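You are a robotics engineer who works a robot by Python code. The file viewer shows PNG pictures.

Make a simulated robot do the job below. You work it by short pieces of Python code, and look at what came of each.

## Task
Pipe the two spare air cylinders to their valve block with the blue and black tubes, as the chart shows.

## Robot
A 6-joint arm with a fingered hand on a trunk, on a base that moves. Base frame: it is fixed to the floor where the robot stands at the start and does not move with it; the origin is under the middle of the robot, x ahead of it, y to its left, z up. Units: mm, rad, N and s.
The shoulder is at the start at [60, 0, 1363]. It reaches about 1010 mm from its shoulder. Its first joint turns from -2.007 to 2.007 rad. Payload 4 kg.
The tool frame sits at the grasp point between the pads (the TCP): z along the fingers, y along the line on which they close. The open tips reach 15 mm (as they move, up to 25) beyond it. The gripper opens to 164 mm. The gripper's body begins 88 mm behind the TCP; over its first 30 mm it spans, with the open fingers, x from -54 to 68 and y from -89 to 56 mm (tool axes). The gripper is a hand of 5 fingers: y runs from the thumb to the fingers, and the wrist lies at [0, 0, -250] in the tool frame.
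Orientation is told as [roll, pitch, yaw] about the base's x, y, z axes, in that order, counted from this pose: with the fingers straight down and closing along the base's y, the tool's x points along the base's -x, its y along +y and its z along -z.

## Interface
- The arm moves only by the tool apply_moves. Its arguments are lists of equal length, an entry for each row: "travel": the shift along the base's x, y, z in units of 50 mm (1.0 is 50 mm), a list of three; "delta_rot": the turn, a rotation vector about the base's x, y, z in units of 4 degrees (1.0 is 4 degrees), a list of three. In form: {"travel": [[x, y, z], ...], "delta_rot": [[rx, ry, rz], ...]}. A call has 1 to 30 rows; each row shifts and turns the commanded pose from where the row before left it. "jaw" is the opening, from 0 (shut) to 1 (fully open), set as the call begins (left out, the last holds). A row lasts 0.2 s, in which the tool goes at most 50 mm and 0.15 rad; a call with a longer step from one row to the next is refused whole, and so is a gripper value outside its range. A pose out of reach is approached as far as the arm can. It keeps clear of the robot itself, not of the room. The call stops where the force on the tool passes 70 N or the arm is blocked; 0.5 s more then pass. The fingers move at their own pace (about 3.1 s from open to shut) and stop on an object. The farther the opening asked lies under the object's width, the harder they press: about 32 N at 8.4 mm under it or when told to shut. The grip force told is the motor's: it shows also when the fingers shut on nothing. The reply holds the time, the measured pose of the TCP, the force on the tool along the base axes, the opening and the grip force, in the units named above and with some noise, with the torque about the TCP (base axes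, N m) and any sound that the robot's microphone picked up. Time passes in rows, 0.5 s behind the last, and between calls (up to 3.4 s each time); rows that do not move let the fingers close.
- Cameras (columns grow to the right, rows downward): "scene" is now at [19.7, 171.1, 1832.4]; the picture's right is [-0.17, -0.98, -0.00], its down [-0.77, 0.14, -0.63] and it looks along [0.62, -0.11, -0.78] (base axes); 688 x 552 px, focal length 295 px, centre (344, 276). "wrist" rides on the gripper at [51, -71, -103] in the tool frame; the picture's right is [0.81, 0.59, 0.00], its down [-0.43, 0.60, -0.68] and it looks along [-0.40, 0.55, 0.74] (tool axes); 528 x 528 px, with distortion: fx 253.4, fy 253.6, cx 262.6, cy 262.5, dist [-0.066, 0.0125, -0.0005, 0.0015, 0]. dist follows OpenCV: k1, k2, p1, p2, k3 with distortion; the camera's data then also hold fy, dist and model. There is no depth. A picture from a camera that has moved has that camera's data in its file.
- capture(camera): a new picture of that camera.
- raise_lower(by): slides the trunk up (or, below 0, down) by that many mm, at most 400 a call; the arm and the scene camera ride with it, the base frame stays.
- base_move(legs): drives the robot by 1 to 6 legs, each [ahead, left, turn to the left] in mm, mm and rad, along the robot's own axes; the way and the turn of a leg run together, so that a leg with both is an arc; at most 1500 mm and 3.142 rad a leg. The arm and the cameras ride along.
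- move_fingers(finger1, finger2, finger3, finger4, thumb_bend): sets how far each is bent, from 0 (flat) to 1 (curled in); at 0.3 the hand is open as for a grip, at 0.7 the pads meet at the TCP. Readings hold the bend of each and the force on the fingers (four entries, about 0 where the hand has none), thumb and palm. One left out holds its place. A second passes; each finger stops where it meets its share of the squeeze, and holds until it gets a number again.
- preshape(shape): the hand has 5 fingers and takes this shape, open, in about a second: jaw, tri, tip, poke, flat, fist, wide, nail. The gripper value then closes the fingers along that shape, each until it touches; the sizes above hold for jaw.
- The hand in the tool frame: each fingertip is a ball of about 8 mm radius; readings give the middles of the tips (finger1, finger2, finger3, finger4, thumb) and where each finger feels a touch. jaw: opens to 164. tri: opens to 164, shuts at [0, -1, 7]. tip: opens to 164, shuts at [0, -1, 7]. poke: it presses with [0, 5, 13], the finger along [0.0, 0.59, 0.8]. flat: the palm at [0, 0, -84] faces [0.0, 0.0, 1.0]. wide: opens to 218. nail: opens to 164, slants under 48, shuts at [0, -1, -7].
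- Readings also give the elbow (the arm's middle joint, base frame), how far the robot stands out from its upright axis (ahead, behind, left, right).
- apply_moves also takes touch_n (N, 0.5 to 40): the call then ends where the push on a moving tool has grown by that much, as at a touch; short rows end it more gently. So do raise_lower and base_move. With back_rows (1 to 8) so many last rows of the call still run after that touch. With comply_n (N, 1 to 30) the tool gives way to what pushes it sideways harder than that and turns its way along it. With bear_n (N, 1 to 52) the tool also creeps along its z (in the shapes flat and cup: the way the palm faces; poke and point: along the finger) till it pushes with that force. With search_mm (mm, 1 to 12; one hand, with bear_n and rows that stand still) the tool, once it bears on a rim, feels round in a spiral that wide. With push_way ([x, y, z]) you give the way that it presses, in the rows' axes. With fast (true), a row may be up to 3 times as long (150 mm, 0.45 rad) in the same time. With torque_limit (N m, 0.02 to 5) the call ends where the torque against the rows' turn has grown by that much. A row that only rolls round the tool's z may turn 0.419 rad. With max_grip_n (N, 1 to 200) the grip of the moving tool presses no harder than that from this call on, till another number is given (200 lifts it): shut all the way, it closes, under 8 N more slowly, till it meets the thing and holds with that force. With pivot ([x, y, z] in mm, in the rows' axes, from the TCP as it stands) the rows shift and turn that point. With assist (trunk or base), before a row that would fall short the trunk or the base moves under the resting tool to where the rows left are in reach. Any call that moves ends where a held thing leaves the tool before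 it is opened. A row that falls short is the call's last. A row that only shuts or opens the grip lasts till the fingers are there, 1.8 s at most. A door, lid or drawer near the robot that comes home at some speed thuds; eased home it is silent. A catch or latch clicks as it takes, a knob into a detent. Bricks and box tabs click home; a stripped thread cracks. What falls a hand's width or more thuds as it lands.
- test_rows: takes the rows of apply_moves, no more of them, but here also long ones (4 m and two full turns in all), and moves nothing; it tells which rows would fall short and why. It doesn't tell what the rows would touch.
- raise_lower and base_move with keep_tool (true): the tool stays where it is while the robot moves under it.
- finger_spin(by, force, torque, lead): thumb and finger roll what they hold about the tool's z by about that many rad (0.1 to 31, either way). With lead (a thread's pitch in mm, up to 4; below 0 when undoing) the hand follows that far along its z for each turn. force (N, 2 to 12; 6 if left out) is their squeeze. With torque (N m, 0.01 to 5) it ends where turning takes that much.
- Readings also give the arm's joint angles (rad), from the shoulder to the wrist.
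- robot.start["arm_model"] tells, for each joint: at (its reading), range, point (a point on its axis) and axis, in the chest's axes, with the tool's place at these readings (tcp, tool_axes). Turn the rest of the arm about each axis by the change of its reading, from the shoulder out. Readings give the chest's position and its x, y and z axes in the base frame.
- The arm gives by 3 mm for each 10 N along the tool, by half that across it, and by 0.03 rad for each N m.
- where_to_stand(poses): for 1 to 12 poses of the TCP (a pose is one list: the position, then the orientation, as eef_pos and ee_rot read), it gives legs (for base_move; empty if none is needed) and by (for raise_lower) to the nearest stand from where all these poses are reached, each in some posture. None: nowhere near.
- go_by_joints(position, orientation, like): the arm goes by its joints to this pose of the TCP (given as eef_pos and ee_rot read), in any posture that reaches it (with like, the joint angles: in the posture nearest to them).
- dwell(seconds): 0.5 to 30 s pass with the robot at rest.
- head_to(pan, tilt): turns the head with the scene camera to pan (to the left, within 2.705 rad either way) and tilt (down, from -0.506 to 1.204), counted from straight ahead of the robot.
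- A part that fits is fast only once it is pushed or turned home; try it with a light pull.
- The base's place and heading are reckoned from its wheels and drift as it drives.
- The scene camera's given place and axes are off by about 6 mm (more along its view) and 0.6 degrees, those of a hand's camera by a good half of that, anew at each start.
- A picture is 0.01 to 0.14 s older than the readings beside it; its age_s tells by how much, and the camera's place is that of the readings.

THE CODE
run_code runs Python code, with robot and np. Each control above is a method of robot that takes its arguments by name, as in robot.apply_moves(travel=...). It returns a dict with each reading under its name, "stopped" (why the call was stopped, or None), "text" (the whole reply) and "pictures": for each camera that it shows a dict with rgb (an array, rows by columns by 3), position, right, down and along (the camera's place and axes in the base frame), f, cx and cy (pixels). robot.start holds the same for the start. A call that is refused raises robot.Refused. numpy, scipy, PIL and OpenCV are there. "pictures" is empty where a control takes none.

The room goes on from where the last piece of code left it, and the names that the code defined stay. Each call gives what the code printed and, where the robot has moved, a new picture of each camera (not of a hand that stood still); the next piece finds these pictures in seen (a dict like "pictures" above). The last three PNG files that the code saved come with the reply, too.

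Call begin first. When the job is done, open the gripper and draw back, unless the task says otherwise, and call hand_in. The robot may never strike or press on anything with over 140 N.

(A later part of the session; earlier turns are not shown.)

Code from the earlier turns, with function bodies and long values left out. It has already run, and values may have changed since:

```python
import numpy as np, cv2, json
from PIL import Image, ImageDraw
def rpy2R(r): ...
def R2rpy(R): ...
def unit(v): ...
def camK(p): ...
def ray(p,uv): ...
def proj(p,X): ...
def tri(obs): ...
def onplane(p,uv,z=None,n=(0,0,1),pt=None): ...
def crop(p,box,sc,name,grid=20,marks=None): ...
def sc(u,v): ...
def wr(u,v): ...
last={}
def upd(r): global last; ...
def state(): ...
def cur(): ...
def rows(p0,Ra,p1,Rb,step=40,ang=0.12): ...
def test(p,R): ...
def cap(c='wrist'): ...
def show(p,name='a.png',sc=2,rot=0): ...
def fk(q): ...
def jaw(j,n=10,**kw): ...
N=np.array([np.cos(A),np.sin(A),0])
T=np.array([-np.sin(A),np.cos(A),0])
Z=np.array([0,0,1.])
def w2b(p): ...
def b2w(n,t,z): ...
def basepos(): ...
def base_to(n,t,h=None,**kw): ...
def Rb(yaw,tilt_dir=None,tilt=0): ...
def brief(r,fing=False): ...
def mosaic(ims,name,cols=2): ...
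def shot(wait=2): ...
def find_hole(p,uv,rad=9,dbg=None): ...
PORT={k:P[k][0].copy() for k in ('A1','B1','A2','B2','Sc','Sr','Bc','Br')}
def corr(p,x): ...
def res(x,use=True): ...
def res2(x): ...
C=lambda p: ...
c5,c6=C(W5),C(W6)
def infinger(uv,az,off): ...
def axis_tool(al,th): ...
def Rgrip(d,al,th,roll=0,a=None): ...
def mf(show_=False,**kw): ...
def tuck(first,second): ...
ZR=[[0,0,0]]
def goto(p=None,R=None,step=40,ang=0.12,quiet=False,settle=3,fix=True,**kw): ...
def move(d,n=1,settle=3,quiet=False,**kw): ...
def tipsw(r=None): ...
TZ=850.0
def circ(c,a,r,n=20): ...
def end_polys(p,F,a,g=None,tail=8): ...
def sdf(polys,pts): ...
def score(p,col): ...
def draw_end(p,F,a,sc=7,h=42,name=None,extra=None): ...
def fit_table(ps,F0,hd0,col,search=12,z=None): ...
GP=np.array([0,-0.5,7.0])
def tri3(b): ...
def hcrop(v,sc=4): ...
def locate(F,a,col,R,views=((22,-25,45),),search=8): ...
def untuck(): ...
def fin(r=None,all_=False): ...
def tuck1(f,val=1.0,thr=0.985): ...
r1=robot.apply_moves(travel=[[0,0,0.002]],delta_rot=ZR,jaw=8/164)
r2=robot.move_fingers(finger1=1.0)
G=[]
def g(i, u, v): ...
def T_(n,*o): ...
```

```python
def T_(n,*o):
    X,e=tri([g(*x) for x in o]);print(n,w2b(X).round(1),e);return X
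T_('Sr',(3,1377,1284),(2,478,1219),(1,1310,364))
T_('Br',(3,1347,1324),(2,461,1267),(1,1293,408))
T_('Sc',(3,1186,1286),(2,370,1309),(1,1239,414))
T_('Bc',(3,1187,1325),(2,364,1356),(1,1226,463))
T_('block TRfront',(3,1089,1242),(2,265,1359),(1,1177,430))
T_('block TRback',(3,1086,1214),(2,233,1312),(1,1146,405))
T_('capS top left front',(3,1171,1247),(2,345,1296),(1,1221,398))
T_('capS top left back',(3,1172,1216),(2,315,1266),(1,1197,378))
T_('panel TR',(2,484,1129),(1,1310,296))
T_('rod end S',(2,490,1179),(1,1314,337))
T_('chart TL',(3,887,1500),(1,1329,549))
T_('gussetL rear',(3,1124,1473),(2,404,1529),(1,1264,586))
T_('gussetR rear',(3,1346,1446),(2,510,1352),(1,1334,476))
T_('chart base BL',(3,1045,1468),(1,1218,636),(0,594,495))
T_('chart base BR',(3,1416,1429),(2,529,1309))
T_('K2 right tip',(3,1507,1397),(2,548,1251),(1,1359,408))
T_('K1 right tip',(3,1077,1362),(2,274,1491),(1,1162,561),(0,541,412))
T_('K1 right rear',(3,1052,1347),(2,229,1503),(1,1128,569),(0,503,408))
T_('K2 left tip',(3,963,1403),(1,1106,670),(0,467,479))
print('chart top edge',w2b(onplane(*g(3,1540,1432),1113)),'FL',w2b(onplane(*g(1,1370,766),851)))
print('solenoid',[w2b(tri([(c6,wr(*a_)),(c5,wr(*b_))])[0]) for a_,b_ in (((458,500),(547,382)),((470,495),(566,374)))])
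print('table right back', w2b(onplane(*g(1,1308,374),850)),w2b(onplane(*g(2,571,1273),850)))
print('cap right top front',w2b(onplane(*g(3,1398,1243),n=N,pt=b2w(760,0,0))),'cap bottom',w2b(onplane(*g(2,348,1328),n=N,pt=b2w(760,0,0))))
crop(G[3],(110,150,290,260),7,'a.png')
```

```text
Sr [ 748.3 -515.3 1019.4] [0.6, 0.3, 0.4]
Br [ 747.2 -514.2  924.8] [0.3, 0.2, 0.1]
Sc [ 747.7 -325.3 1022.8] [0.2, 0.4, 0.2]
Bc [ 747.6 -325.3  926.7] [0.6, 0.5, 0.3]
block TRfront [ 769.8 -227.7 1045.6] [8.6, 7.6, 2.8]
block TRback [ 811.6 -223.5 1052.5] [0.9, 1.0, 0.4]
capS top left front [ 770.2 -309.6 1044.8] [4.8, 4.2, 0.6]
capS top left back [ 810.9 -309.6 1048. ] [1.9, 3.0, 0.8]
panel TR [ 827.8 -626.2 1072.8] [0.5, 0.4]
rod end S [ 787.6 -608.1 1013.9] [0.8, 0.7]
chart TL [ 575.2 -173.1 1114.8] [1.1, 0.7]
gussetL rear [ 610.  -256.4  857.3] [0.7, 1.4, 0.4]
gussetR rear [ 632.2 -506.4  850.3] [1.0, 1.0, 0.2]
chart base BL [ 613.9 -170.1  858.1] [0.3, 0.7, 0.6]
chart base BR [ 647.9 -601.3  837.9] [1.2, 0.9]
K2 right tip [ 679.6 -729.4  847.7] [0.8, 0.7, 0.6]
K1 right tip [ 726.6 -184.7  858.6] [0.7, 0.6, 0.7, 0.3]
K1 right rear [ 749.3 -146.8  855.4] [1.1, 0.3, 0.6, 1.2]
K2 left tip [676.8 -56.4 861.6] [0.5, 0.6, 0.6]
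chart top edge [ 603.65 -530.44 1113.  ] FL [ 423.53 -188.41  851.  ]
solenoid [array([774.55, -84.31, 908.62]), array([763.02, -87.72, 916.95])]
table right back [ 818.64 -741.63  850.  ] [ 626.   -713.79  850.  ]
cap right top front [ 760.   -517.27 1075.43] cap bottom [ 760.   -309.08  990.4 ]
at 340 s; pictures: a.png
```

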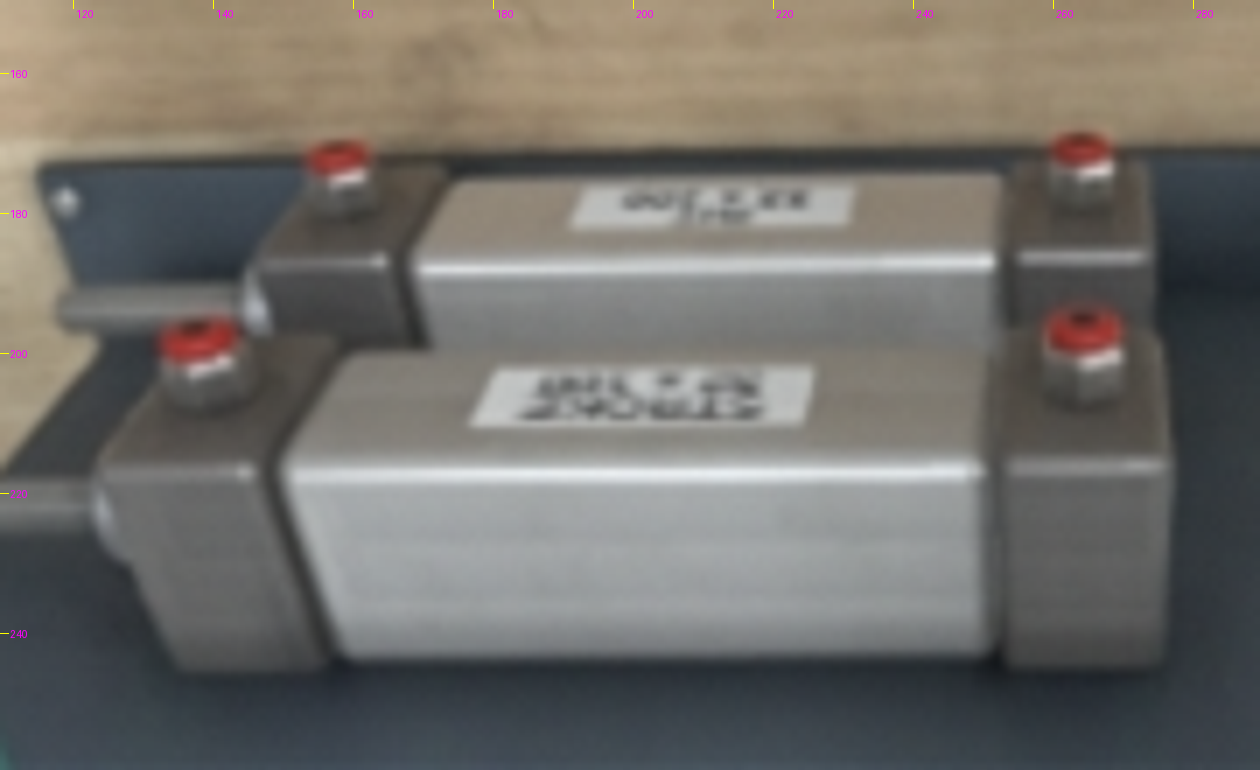

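```python
PORT['Sr']=b2w(744.5,-514.5,1021);PORT['Br']=b2w(744.5,-514.5,926)
def prep(lead,b=0.62,trail=0.0,grip=12):
    other='finger4' if lead=='finger1' else 'finger1'
    upd(robot.preshape(shape='tri'));jaw(45/164,12,max_grip_n=grip)
    mf(**{other:trail,lead:1.0});tuck1(lead)
    mf(finger2=b,finger3=b,thumb_bend=b);mf(finger2=b,finger3=b,thumb_bend=b);fin(all_=True)
goto(b2w(600,0,1250),Rb(-80),quiet=True)
goto(b2w(540,330,1050),Rb(-80),quiet=True)
prep('finger1')
a=b2w(-0.3,0.95,0);F=b2w(517,414,TZ+5.8);R=Rgrip(a,0,0)
F,a,ims=locate(F,a,'k',R,search=12);mosaic(ims,'a.png',1)
```

```text
t 365.1 bend [1.0, 0.62, 0.62, 0.0, 0.61] ff [0.0, 0.0, 0.1, 0.0, 0.0, 0.0] tips [[-20.6, 6.4, -47.7], [14.1, 19.3, 6.5], [-14.8, 19.4, 5.9], [-111.5, -35.3, -10.9], [0.5, -25.2, 6.3]] [] F [-0.  -0.1  0.1] 
F [509.48 412.19 855.8 ] a [-0.39  0.92  0.  ]
at 368 s; pictures: scene, wrist, a.png
```

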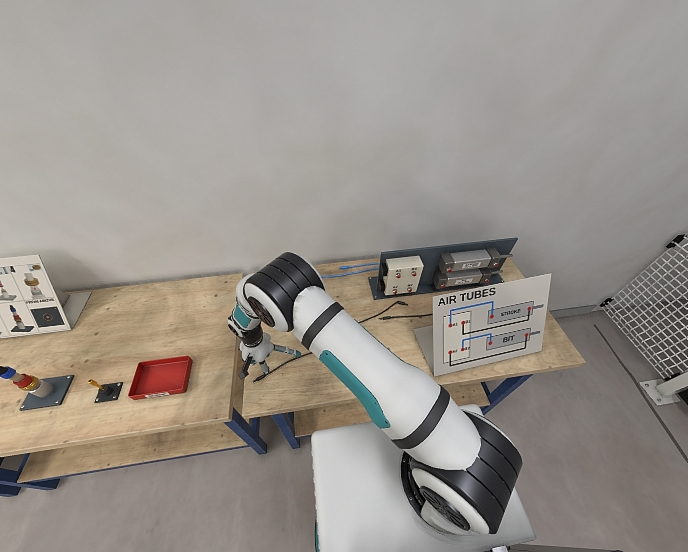

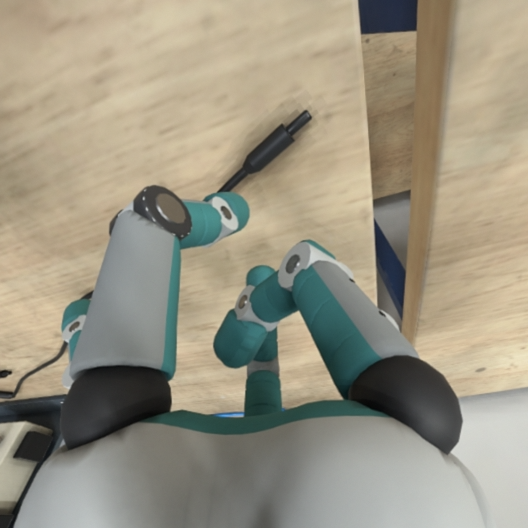

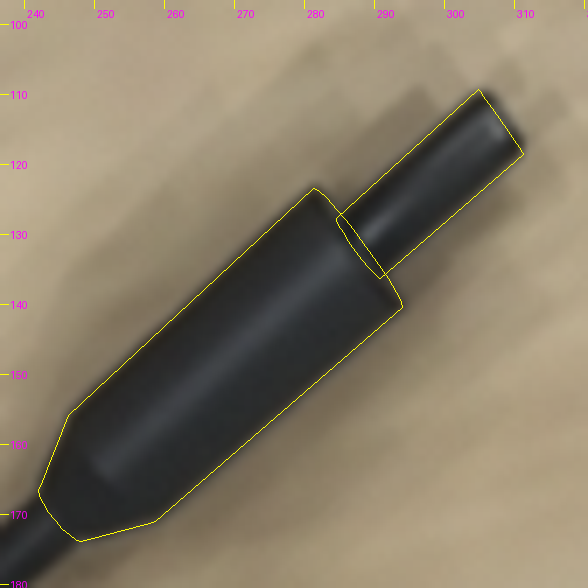

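```python
def descend(F,a,R,back=18,touch=3.0):
    goto(F-a*back-R@GP+Z*14,R,quiet=True)
    r=move([0,0,-20],n=25,settle=0,touch_n=touch,quiet=True);print('down at',w2b(r['eef_pos']));fin()
    return r
R=Rgrip(a,0,0)
descend(F,a,R,18,4.0)
ims=[hcrop(cap(),3)]
tri3(0.70);ims.append(hcrop(cap(),3))
upd(robot.dwell(seconds=1));fin()
move([0,0,8],n=4,quiet=True);fin();ims.append(hcrop(cap(),3))
upd(robot.dwell(seconds=4));fin();ims.append(hcrop(cap(),3))
mosaic(ims,'a.png')
```

```text
down at [517.59 395.46 866.1 ]
t 374.6 bend [1.0, 0.62, 0.62, 0.0, 0.63] ff [0.0, 1.1, 0.6, 0.0, 1.6, 0.0] tips [[15.2, 20.4, 7.2], [-13.9, 20.3, 6.9], [0.0, -24.5, 6.4]] ['touch: [-, [13.0, 20.1, 15.3], [-10.5, 21.3, 16.0], -, [0.8, -25.8, 16.2]]'] F [-0.4 -0.8  3.6] stopped in row 20: the force on the tool changed by as much as was asked; the commanded pose now lies on the row's line, as far along as the tool got
t 375.9 bend [1.0, 0.64, 0.65, 0.0, 0.7] ff [0.0, 0.2, 6.6, 0.0, 3.0, 0.1] tips [[9.8, 16.2, 6.7], [-8.7, 13.8, 7.8], [-0.2, -8.6, 8.1]] ['touch: [-, -, [-9.1, 11.3, 14.3], -, [-0.8, -3.4, 9.1]]'] F [ 0.5 -0.1  3. ] 
t 376.9 bend [1.0, 0.65, 0.65, 0.0, 0.69] ff [0.1, 0.7, 6.3, 0.0, 2.6, 0.1] tips [[8.3, 15.9, 7.2], [-9.4, 12.9, 8.0], [0.2, -9.7, 5.5]] ['touch: [-, [10.0, 9.0, 9.1], [-9.1, 11.1, 14.6], -, [-1.7, -2.6, 8.7]]'] F [0.5 0.4 6. ] 
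t 378.5 bend [1.0, 0.66, 0.66, 0.0, 0.7] ff [0.0, 0.1, 0.0, 0.1, 0.1, 0.0] tips [[6.5, 13.7, 7.2], [-9.9, 12.1, 8.1], [-0.5, -7.8, 6.3]] [] F [0.2 0.3 0. ] stopped in row 6: the held thing left the tool; the commanded pose is now the measured one
t 382.5 bend [1.0, 0.66, 0.66, 0.0, 0.7] ff [0.0, 0.0, 0.0, 0.0, 0.0, 0.0] tips [[6.5, 13.7, 7.2], [-9.9, 12.1, 8.1], [-0.5, -7.8, 6.3]] [] F [0.1 0.  0.1]
at 383 s; pictures: scene, wrist, a.png
```

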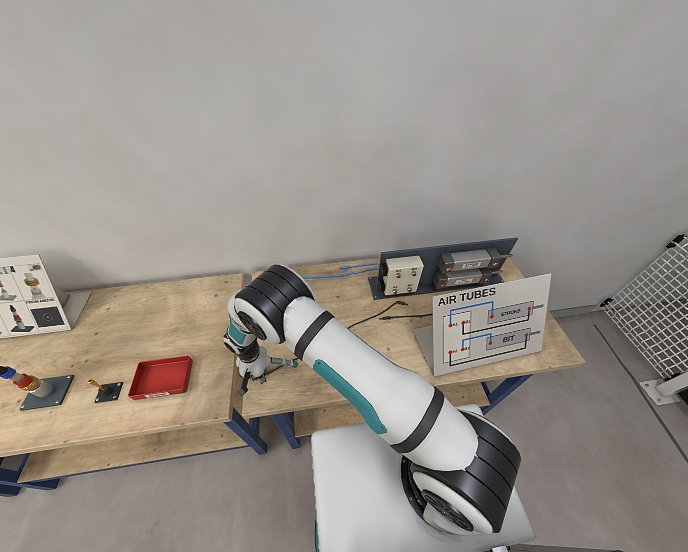

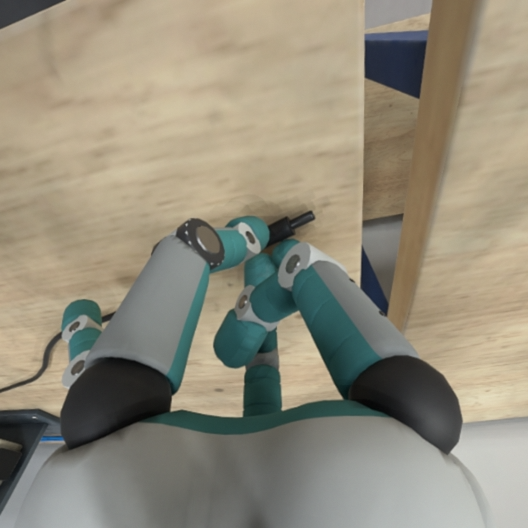

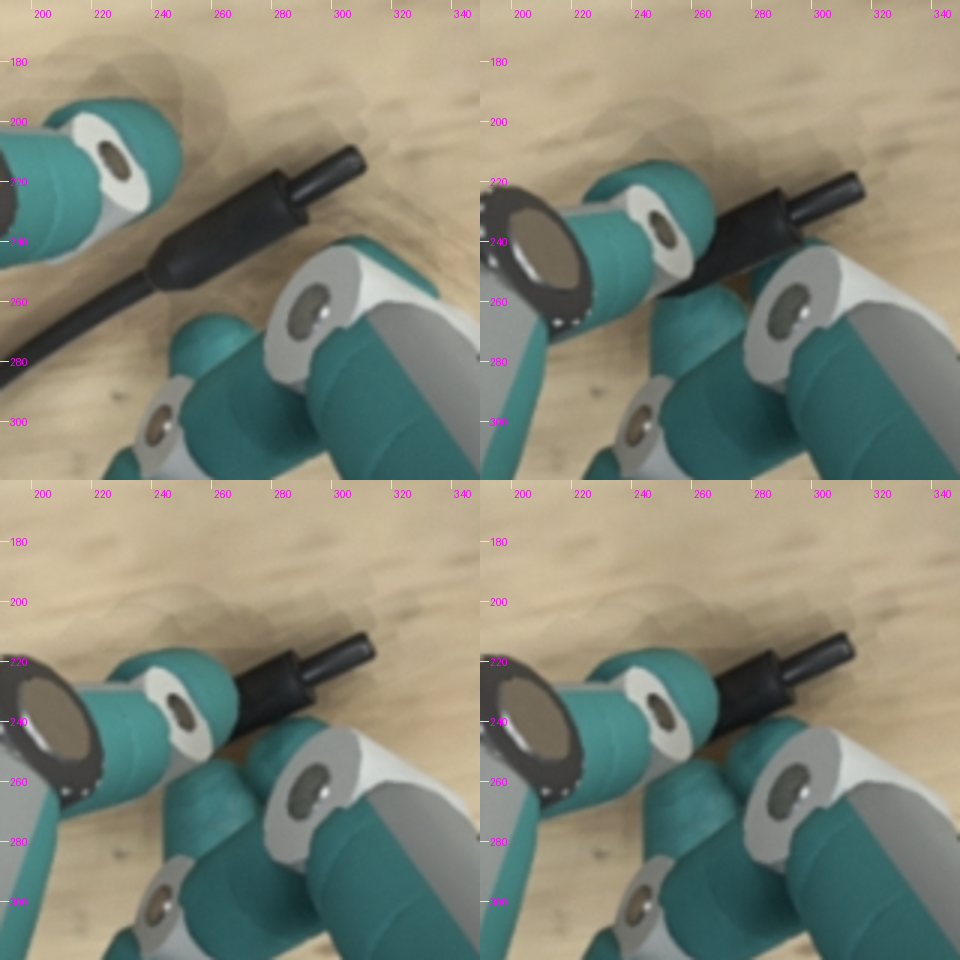

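```python
mf(finger2=0.62,finger3=0.62,thumb_bend=0.6);move([0,0,25],n=2,quiet=True)
mf(finger2=0.68,finger3=0.68,thumb_bend=0.62);mf(finger2=0.68,finger3=0.68,thumb_bend=0.62);fin()
F,a,ims=locate(F,a,'k',R,search=8)
R=Rgrip(a,0,0)
GP=np.array([0,-5.5,7.0])
descend(F,a,R,17,3.0)
ims=[hcrop(cap(),3)]
mf(thumb_bend=0.70);fin();ims.append(hcrop(cap(),3))
upd(robot.dwell(seconds=1));fin()
move([0,0,8],n=4,quiet=True);fin();ims.append(hcrop(cap(),3))
upd(robot.dwell(seconds=4));fin();ims.append(hcrop(cap(),3))
mosaic(ims,'a.png')
```

```text
t 387.1 bend [1.0, 0.68, 0.68, 0.0, 0.62] ff [0.0, 0.0, 0.0, 0.1, 0.0, 0.0] tips [[6.9, 9.4, 6.6], [-7.9, 10.4, 7.0], [0.6, -24.9, 7.6]] [] F [ 0.2  0.1 -0.1] 
F [514.89 414.92 855.8 ] a [-0.3   0.95  0.  ]
down at [526.49 398.47 865.6 ]
t 394.1 bend [1.0, 0.68, 0.68, 0.0, 0.62] ff [0.0, 0.0, 0.1, 0.0, 0.1, 0.0] tips [[7.6, 9.0, 7.0], [-6.9, 8.9, 6.2], [-0.3, -23.6, 6.4]] [] F [-0.5  0.2  0.4] stopped in row 17: the force on the tool changed by as much as was asked; the commanded pose now lies on the row's line, as far along as the tool got
t 395.4 bend [1.0, 0.67, 0.67, 0.0, 0.7] ff [0.1, 2.7, 2.4, 0.1, 8.1, 0.0] tips [[7.3, 11.1, 9.0], [-6.5, 10.9, 6.8], [-0.6, -11.6, 7.6]] ['touch: [-, [5.8, 5.8, 10.1], [-4.4, 6.6, 8.9], -, [0.6, -9.8, 13.1]]'] F [-0.8 -0.3  1.9] 
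t 396.4 bend [1.0, 0.66, 0.67, 0.0, 0.69] ff [0.0, 2.4, 5.6, 0.0, 8.9, 0.0] tips [[8.6, 13.5, 7.7], [-7.3, 11.8, 8.0], [-0.5, -10.4, 7.2]] ['touch: [-, [8.0, 6.6, 9.0], [-7.3, 6.1, 8.5], -, [-0.6, -5.0, 8.8]]'] F [-1.4 -0.6  4.7] 
t 397.9 bend [1.0, 0.66, 0.67, 0.0, 0.7] ff [0.0, 3.3, 5.2, 0.0, 8.0, 0.0] tips [[8.1, 13.0, 7.5], [-7.3, 11.8, 8.0], [0.4, -8.5, 6.7]] ['touch: [-, [8.2, 7.5, 8.9], [-7.0, 6.9, 10.1], -, [-0.7, -4.2, 9.6]]'] F [ 0.2  0.3 -0.1] 
t 401.9 bend [1.0, 0.66, 0.67, 0.0, 0.7] ff [0.0, 3.3, 5.2, 0.0, 8.1, 0.0] tips [[8.1, 13.0, 7.5], [-7.3, 11.8, 8.0], [0.4, -8.5, 6.7]] ['touch: [-, [8.8, 7.0, 9.2], [-7.1, 7.1, 10.6], -, [0.2, -3.9, 9.2]]'] F [-0.  -0.1 -0.2]
at 402 s; pictures: scene, wrist, a.png
```

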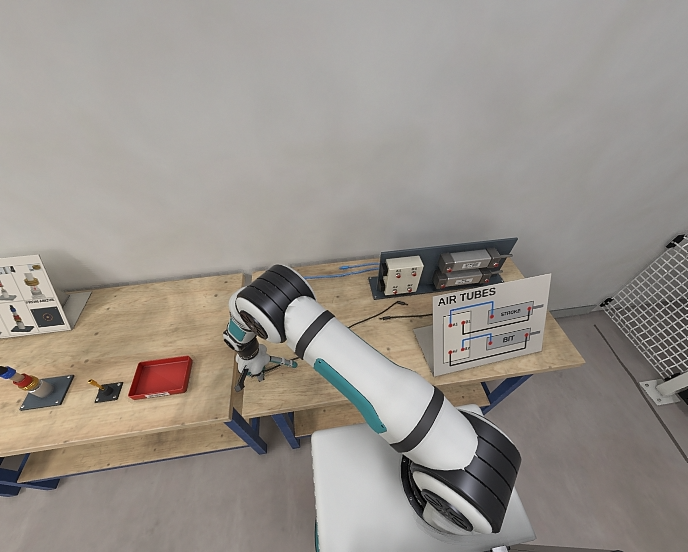

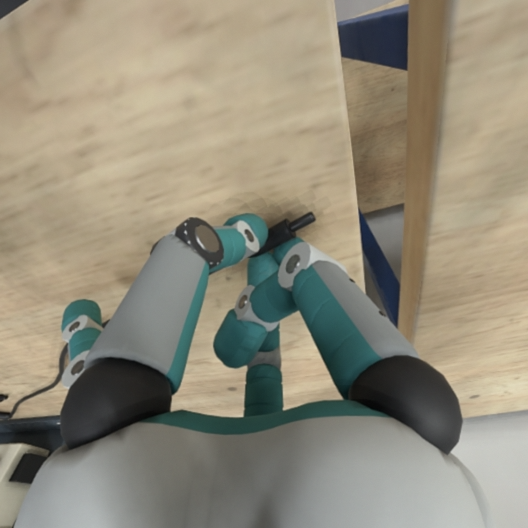

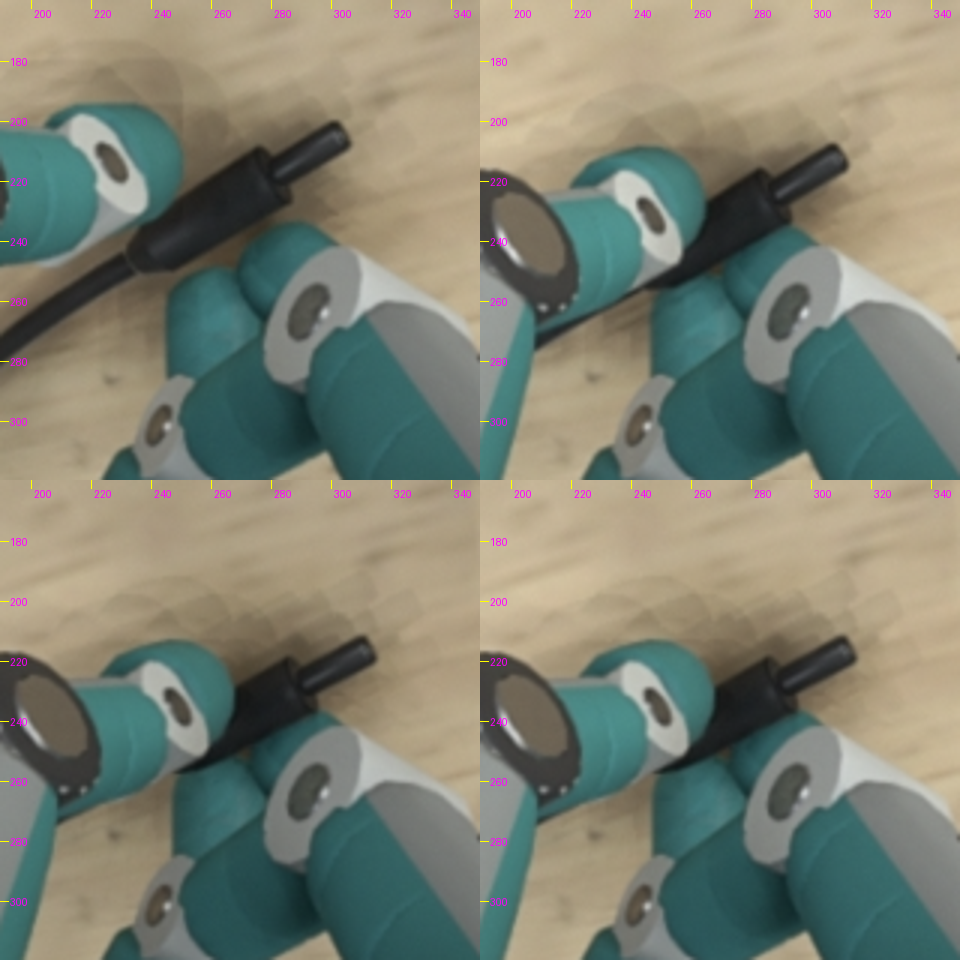

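```python
def held(): return last['finger forces'][4]>1.5
p,R=cur()
print(test(b2w(470,430,1230),R)[:80])
r=goto(b2w(500,410,1050),R,step=15);fin()
if held(): r=goto(b2w(470,430,1230),R,step=15);fin()
crop(cap('scene'),(150,220,480,440),3.5,'b.png')
```

```text
every row is in reach
fingertips at the last pose, as now bent (base frame): [[4
pos(b) [ 498.7  407.6 1049.8] F(b) [ 0.2 -0.  -0.3] T [0.03 0.02 0.01] stop None q [-0.82  0.76  0.    1.7   0.    0.68  0.5 ]
  >> touch: [-, [7.7, 7.1, 8.7], [-7.4, 6.3, 10.6], -, [0.3, -4.6, 8.9]]
t 405.9 bend [1.0, 0.66, 0.66, 0.0, 0.7] ff [0.1, 3.7, 4.6, 0.0, 7.9, 0.0] tips [[8.1, 13.0, 7.5], [-7.3, 11.8, 8.0], [0.4, -8.5, 6.7]] ['touch: [-, [7.7, 7.1, 8.7], [-7.4, 6.3, 10.6], -, [0.3, -4.6, 8.9]]'] F [ 0.2 -0.  -0.3] 
pos(b) [ 492.9  415.6 1092. ] F(b) [-0.2 -0.3  0.4] T [0. 0. 0.] stop stopped in row 5: the held thing left the tool; the commanded pose is now the measured one q [-0.83  0.68  0.    1.71  0.    0.75  0.52]
  >> heard: thud
  >> stopped in row 5: the held thing left the tool; the commanded pose is now the measured one
t 407.2 bend [1.0, 0.68, 0.68, 0.0, 0.71] ff [0.0, 0.0, 0.0, 0.0, 0.1, 0.0] tips [[6.5, 9.4, 6.4], [-7.3, 10.3, 5.4], [0.6, -7.1, 5.8]] [] F [-0.2 -0.3  0.4] stopped in row 5: the held thing left the tool; the commanded pose is now the measured one
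at 407 s; pictures: scene, wrist, b.png
```

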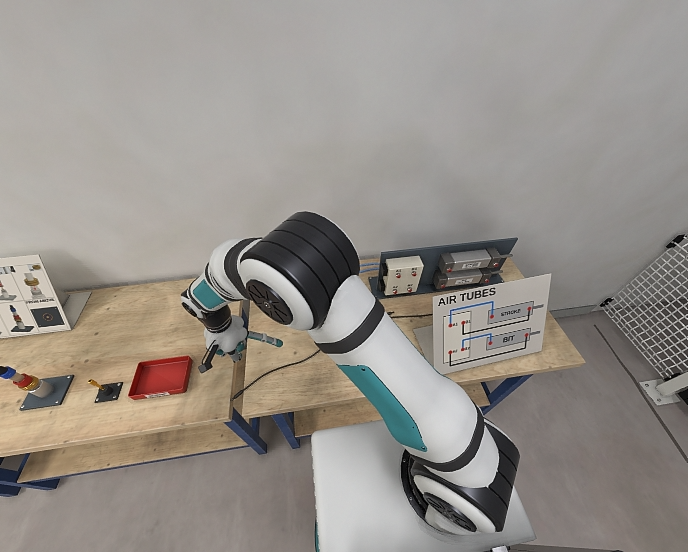

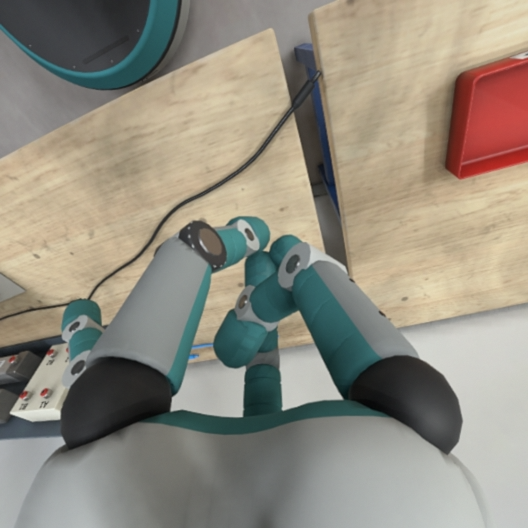

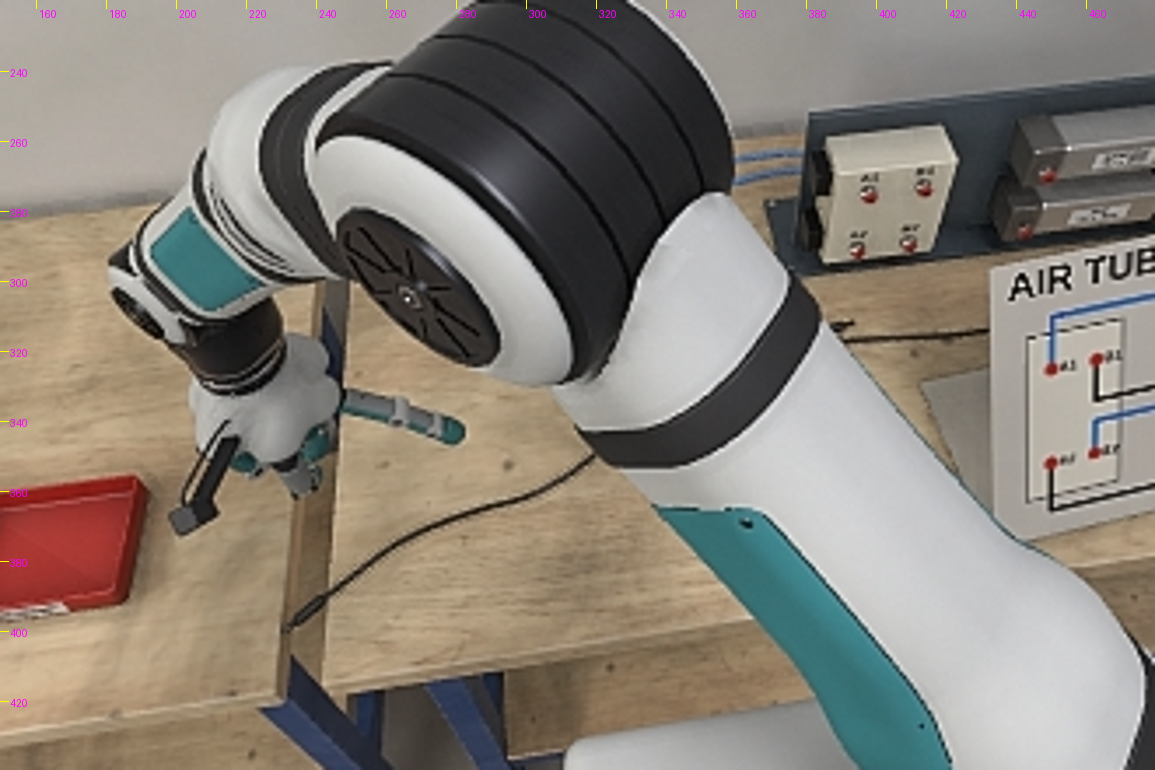

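```python
goto(b2w(600,60,1050),Rb(-80),quiet=True)
mf(finger2=0.55,finger3=0.55,thumb_bend=0.55);mf(finger1=0.3);mf(finger1=0.3)
upd(robot.preshape(shape='nail'));jaw(20/164,14,max_grip_n=20);fin(all_=True)
v=C(shot(1))
tuck1('finger1');mf(finger1=1.0);fin(all_=True)
mf(finger2=0.8,finger3=0.8);fin(all_=True)
upd(robot.dwell(seconds=0.5));fin(all_=True)
upd(robot.dwell(seconds=2));fin(all_=True)
show(v,'a.png',2)
```

```text
t 421.5 bend [0.0, 0.71, 0.71, 0.0, 0.59] ff [0.0, 0.0, 0.0, 0.1, 0.0, 0.0] tips [[112.6, -36.2, -11.3], [9.6, 13.7, -6.7], [-10.2, 14.0, -7.3], [-112.9, -36.3, -10.6], [0.3, -18.1, -7.1]] [] F [-0. -0.  0.] 
t 429.1 bend [1.0, 0.71, 0.71, 0.0, 0.6] ff [0.1, 0.1, 0.0, 0.0, 0.0, 0.0] tips [[-19.9, 7.2, -46.8], [9.6, 13.7, -6.7], [-9.7, 15.2, -6.6], [-112.9, -36.3, -10.6], [0.3, -18.1, -7.1]] [] F [-0.  -0.1 -0. ] 
t 430.3 bend [1.0, 0.74, 0.73, 0.0, 0.6] ff [0.0, 0.0, 0.0, 0.0, 0.0, 0.0] tips [[-19.9, 7.2, -46.8], [6.1, 4.3, -3.3], [-5.6, 5.1, -2.5], [-112.9, -36.3, -10.6], [0.3, -18.1, -7.1]] [] F [ 0.1 -0.1  0.2] 
t 430.8 bend [1.0, 0.74, 0.73, 0.0, 0.59] ff [0.0, 0.0, 0.0, 0.0, 0.0, 0.0] tips [[-19.9, 7.2, -46.8], [5.9, 1.6, 0.5], [-5.7, 1.8, 0.8], [-112.9, -36.3, -10.6], [0.3, -18.1, -7.1]] [] F [-0.3  0.  -0.2] 
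t 432.8 bend [1.0, 0.76, 0.76, 0.0, 0.59] ff [0.1, 0.0, 0.0, 0.0, 0.1, 0.0] tips [[-19.9, 7.2, -46.8], [5.1, -4.9, -3.0], [-5.1, -3.9, -3.4], [-112.9, -36.3, -10.6], [0.3, -18.1, -7.1]] [] F [-0.   0.   0.2]
at 433 s; pictures: scene, wrist, a.png
```

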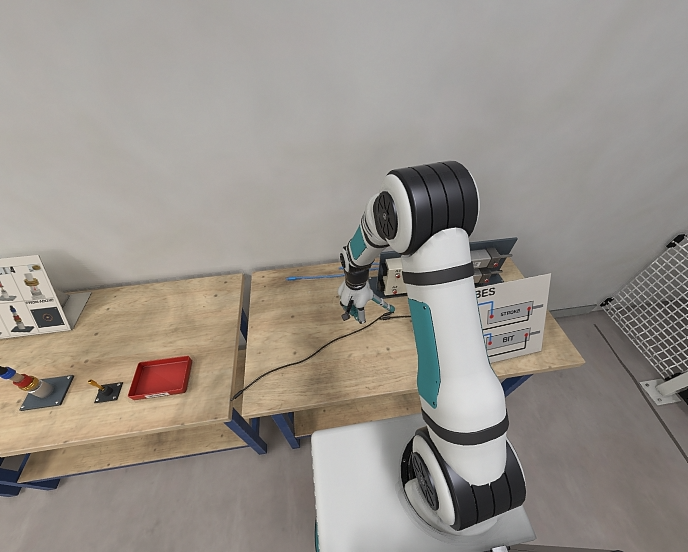

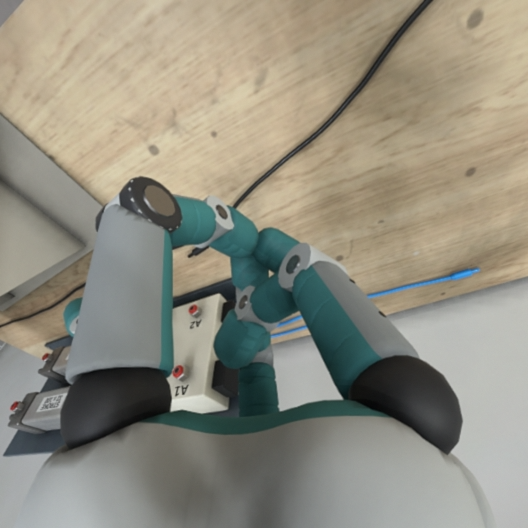

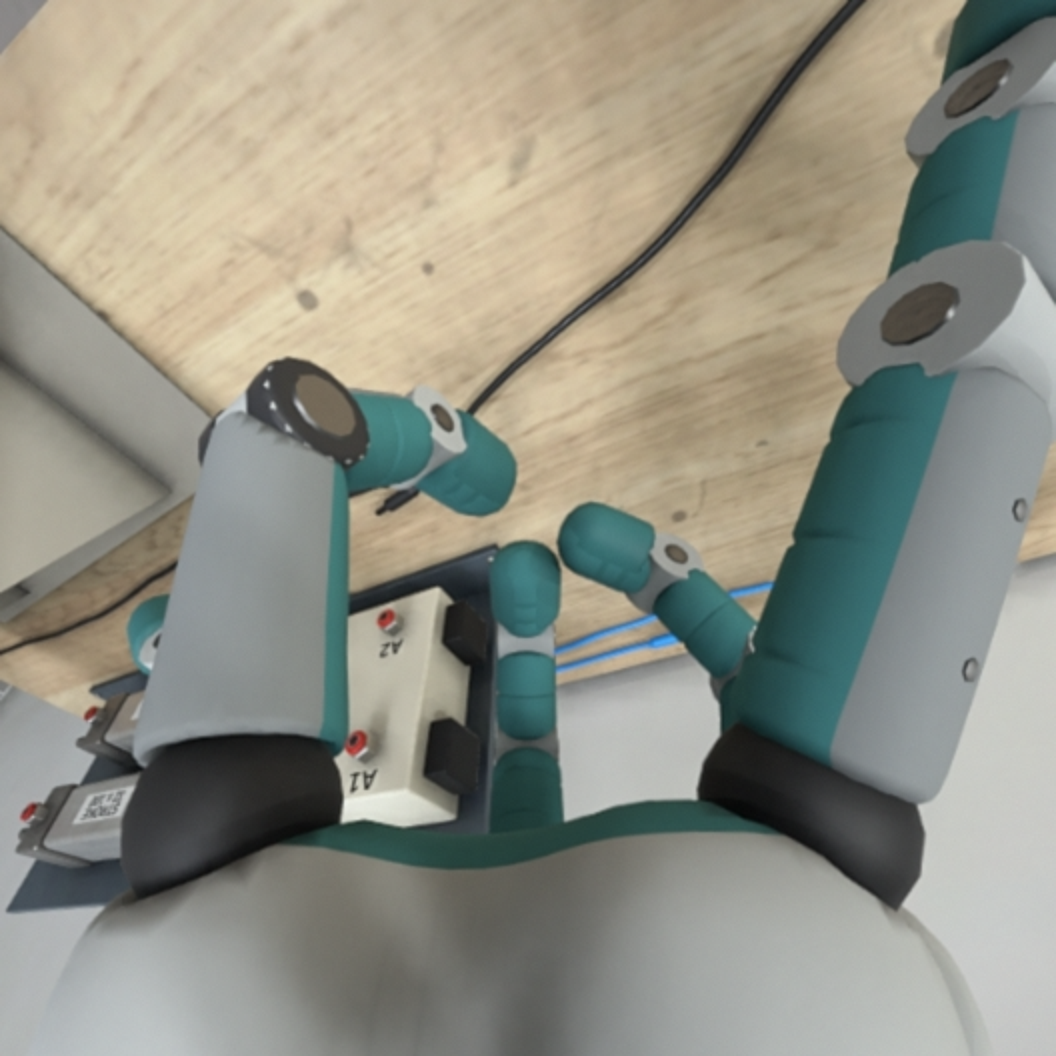

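```python
def untuck1(f):
    mf(finger2=0.55,finger3=0.55,thumb_bend=0.55);mf(**{f:0.3});mf(**{f:0.3})
untuck1('finger1')
upd(robot.preshape(shape='nail'));jaw(20/164,14,max_grip_n=20);fin(all_=True)
mf(thumb_bend=1.0);fin()
for i in range(4): upd(robot.dwell(seconds=0.5));fin()
upd(robot.preshape(shape='nail'));jaw(20/164,14,max_grip_n=20);fin()
mf(finger2=1.0,finger3=1.0);fin()
for i in range(2): upd(robot.dwell(seconds=0.5));fin()
upd(robot.preshape(shape='nail'));jaw(30/164,14,max_grip_n=20);fin()
goto(b2w(640,30,980),Rb(-100),quiet=True)
v=C(shot(1));show(v,'a.png',2)
```

```text
t 443.4 bend [0.0, 0.71, 0.71, 0.0, 0.59] ff [0.0, 0.0, 0.0, 0.1, 0.1, 0.0] tips [[112.1, -35.9, -10.2], [10.7, 14.3, -7.9], [-10.9, 15.1, -7.4], [-112.1, -36.5, -10.5], [0.2, -18.8, -8.1]] [] F [-0.1  0.1  0. ] 
t 444.6 bend [0.0, 0.71, 0.71, 0.0, 0.93] ff [0.1, 0.0, 0.0, 0.1, 0.0, 0.0] tips [[10.5, 14.8, -6.6], [-9.8, 14.9, -6.9], [0.1, 19.5, -28.8]] [] F [ 0.2 -0.2 -0.1] 
t 445.1 bend [0.0, 0.71, 0.71, 0.0, 1.0] ff [0.0, 0.0, 0.0, 0.0, 0.1, 0.0] tips [[10.5, 14.8, -6.6], [-11.3, 14.2, -6.7], [0.6, 28.5, -40.1]] [] F [ 0.2  0.  -0. ] 
t 445.6 bend [0.0, 0.71, 0.71, 0.0, 1.0] ff [0.0, 0.0, 0.0, 0.0, 0.0, 0.0] tips [[10.5, 14.8, -6.6], [-11.3, 14.2, -6.7], [0.6, 28.5, -40.1]] [] F [ 0.4 -0.  -0.1] 
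t 446.1 bend [0.0, 0.71, 0.71, 0.0, 1.0] ff [0.0, 0.0, 0.0, 0.0, 0.1, 0.0] tips [[10.5, 14.8, -6.6], [-11.3, 14.2, -6.7], [0.6, 28.5, -40.1]] [] F [ 0.1 -0.1  0. ] 
t 446.6 bend [0.0, 0.71, 0.71, 0.0, 1.0] ff [0.0, 0.1, 0.0, 0.1, 0.0, 0.0] tips [[10.5, 14.8, -6.6], [-11.3, 14.2, -6.7], [0.6, 28.5, -40.1]] [] F [ 0.2 -0.   0. ] 
t 452.0 bend [0.0, 0.71, 0.71, 0.0, 0.59] ff [0.1, 0.1, 0.0, 0.0, 0.1, 0.1] tips [[10.6, 14.4, -8.3], [-10.0, 14.0, -8.1], [-0.4, -17.9, -7.2]] [] F [ 0.1 -0.  -0.1] 
t 453.3 bend [0.0, 0.81, 0.81, 0.0, 0.59] ff [0.0, 0.0, 0.0, 0.0, 0.0, 0.0] tips [[5.5, 0.1, -19.9], [-6.3, -0.2, -20.0], [0.4, -18.2, -6.2]] [] F [-0.1 -0.5  0. ] 
t 453.8 bend [0.0, 0.82, 0.82, 0.0, 0.59] ff [0.0, 0.0, 0.1, 0.0, 0.1, 0.0] tips [[5.4, -0.7, -21.2], [-6.2, -1.9, -21.8], [0.4, -18.2, -6.2]] [] F [ 0.2 -0.4 -0.3] 
t 454.3 bend [0.0, 0.82, 0.82, 0.0, 0.59] ff [0.0, 0.0, 0.0, 0.1, 0.0, 0.0] tips [[5.9, -2.4, -20.9], [-6.2, -1.9, -21.8], [0.4, -18.2, -6.2]] [] F [ 0.1 -0.   0.1] 
t 460.1 bend [0.0, 0.68, 0.68, 0.0, 0.57] ff [0.0, 0.0, 0.0, 0.0, 0.0, 0.0] tips [[15.0, 17.4, -6.7], [-14.8, 18.7, -7.7], [0.1, -22.6, -6.6]] [] F [-0.1 -0.   0.1]
at 463 s; pictures: scene, wrist, a.png
```

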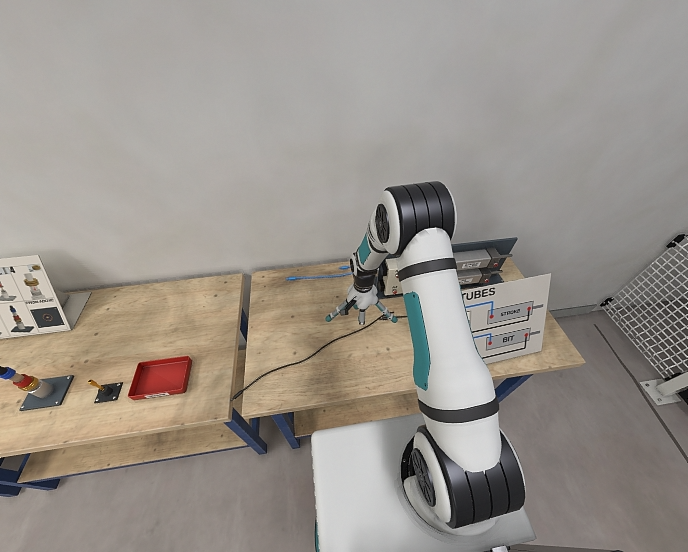

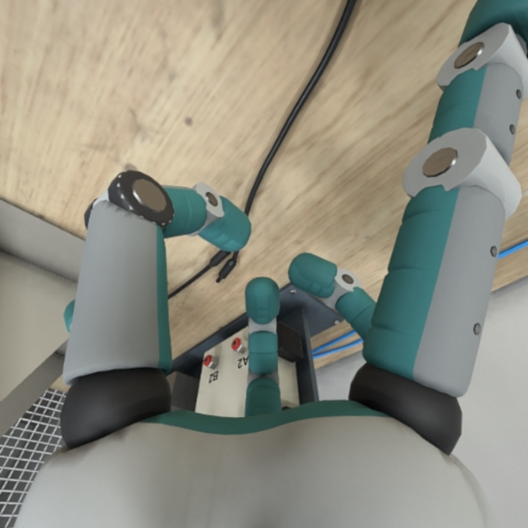

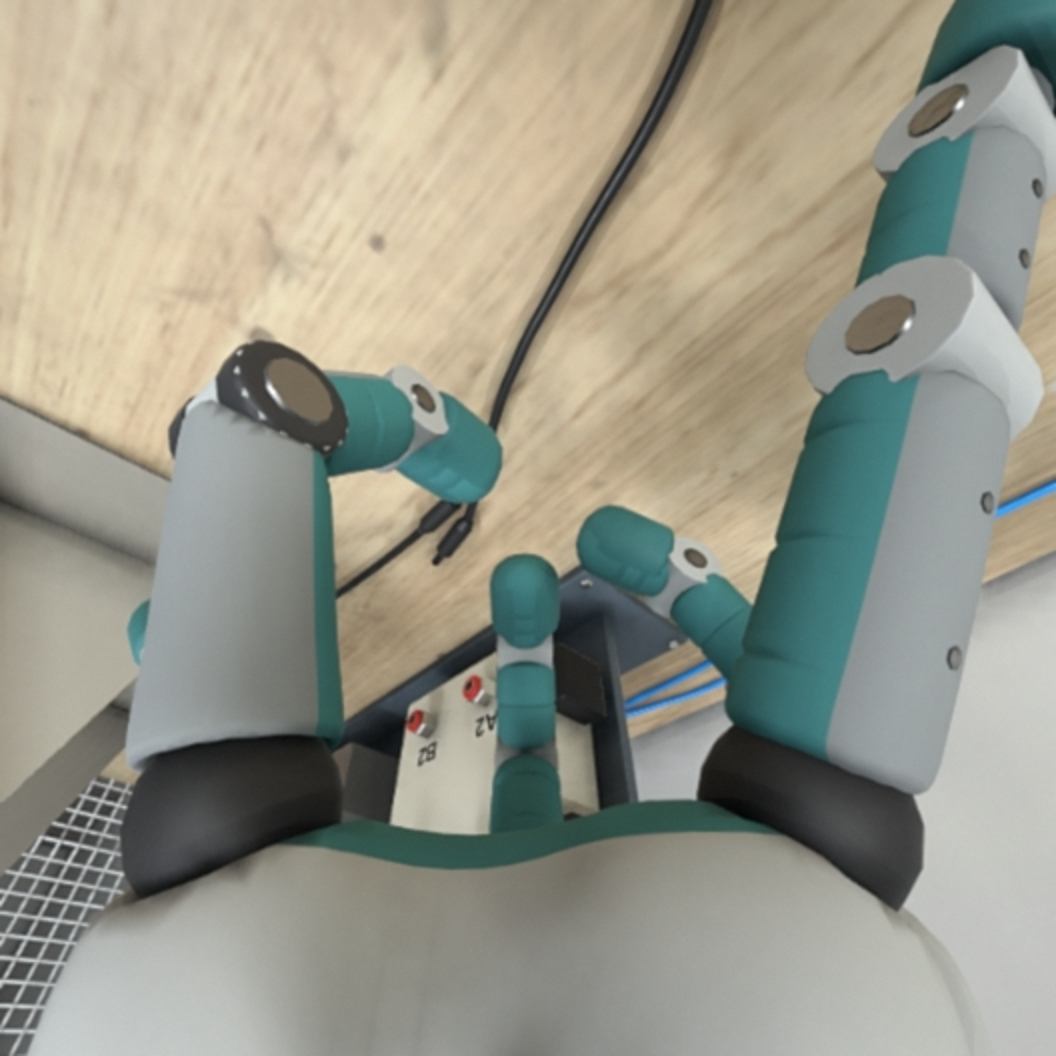

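```python
def topview(ps,box=(400,1020,-300,520),sc=1.3,z=None,name='a.png'):
    z=TZ+3 if z is None else z
    n0,n1,t0,t1=box
    nn,tt=np.meshgrid(np.arange(n1,n0,-1/sc),np.arange(t1,t0,-1/sc),indexing='ij')
    X=np.array([b2w(0,0,z)])+nn.reshape(-1,1)*N+tt.reshape(-1,1)*T
    out=[]
    for p in ps:
        K,d,Rc,c=camK(p);Xc=(X-c)@Rc.T;x=Xc[:,0]/Xc[:,2];y=Xc[:,1]/Xc[:,2];r2=x*x+y*y;k=1+d[0]*r2+d[1]*r2*r2
        u=(K[0,0]*(x*k+2*d[2]*x*y+d[3]*(r2+2*x*x))+K[0,2]);v=(K[1,1]*(y*k+d[2]*(r2+2*y*y)+2*d[3]*x*y)+K[1,2]);u[(Xc[:,2]<1)|(r2>3)]=-5
        im=Image.fromarray(cv2.remap(p['rgb'],u.reshape(nn.shape).astype(np.float32),v.reshape(nn.shape).astype(np.float32),cv2.INTER_CUBIC));dr=ImageDraw.Draw(im)
        for n_ in range((n0//50+1)*50,n1,50):
            dr.text((2,(n1-n_)*sc-5),str(n_),fill=(255,0,255))
            for t_ in range((t0//50+1)*50,t1,50):
                x_,y_=(t1-t_)*sc,(n1-n_)*sc;dr.line([(x_-3,y_),(x_+3,y_)],fill=(0,160,0));dr.line([(x_,y_-3),(x_,y_+3)],fill=(0,160,0))
        for t_ in range((t0//50+1)*50,t1,50): dr.text(((t1-t_)*sc-8,2),str(t_),fill=(255,0,255))
        out.append(im)
    if name: mosaic(out,name,1 if out[0].width>800 else min(2,len(out)))
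    return out
goto(b2w(690,-10,1000),Rb(-100),quiet=True)
v=C(shot(1));topview([v],(520,800,-180,150),3.5)
upd(robot.preshape(shape='nail'));jaw(20/164,14,max_grip_n=20);fin()
mf(thumb_bend=0.8,finger2=0.86,finger3=0.86);fin()
upd(robot.preshape(shape='nail'));jaw(22/164,14,max_grip_n=20);fin()
mf(thumb_bend=0.85);fin()
upd(robot.preshape(shape='nail'));jaw(22/164,14,max_grip_n=20);fin()
```

```text
t 470.8 bend [0.0, 0.71, 0.71, 0.0, 0.59] ff [0.0, 0.1, 0.0, 0.0, 0.1, 0.0] tips [[10.3, 15.2, -7.1], [-11.1, 15.5, -6.7], [0.2, -18.4, -7.6]] [] F [ 0. -0. -0.] 
t 472.1 bend [0.0, 0.72, 0.72, 0.0, 0.71] ff [0.1, 0.0, 0.0, 0.1, 0.1, 0.0] tips [[6.0, 8.6, -3.2], [-7.4, 8.9, -2.3], [0.3, -1.7, -1.1]] [] F [-0.  -0.1 -0. ] 
t 477.2 bend [0.0, 0.71, 0.71, 0.0, 0.59] ff [0.1, 0.0, 0.1, 0.1, 0.0, 0.0] tips [[10.7, 14.0, -7.0], [-11.4, 14.7, -7.0], [-0.4, -19.2, -8.0]] [] F [-0.1 -0.  -0.2] 
t 478.4 bend [0.0, 0.7, 0.7, 0.0, 0.8] ff [0.0, 0.0, 0.0, 0.0, 0.0, 0.0] tips [[12.5, 15.4, -6.7], [-12.1, 15.9, -7.1], [-0.1, 10.4, -11.2]] [] F [ 0.1 -0.2 -0.1] 
t 487.5 bend [0.0, 0.71, 0.71, 0.0, 0.59] ff [0.0, 0.1, 0.0, 0.0, 0.0, 0.0] tips [[10.9, 15.0, -7.5], [-11.4, 14.5, -7.9], [-0.2, -19.1, -7.1]] [] F [ 0. -0. -0.]
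at 488 s; pictures: scene, wrist, a.png
```

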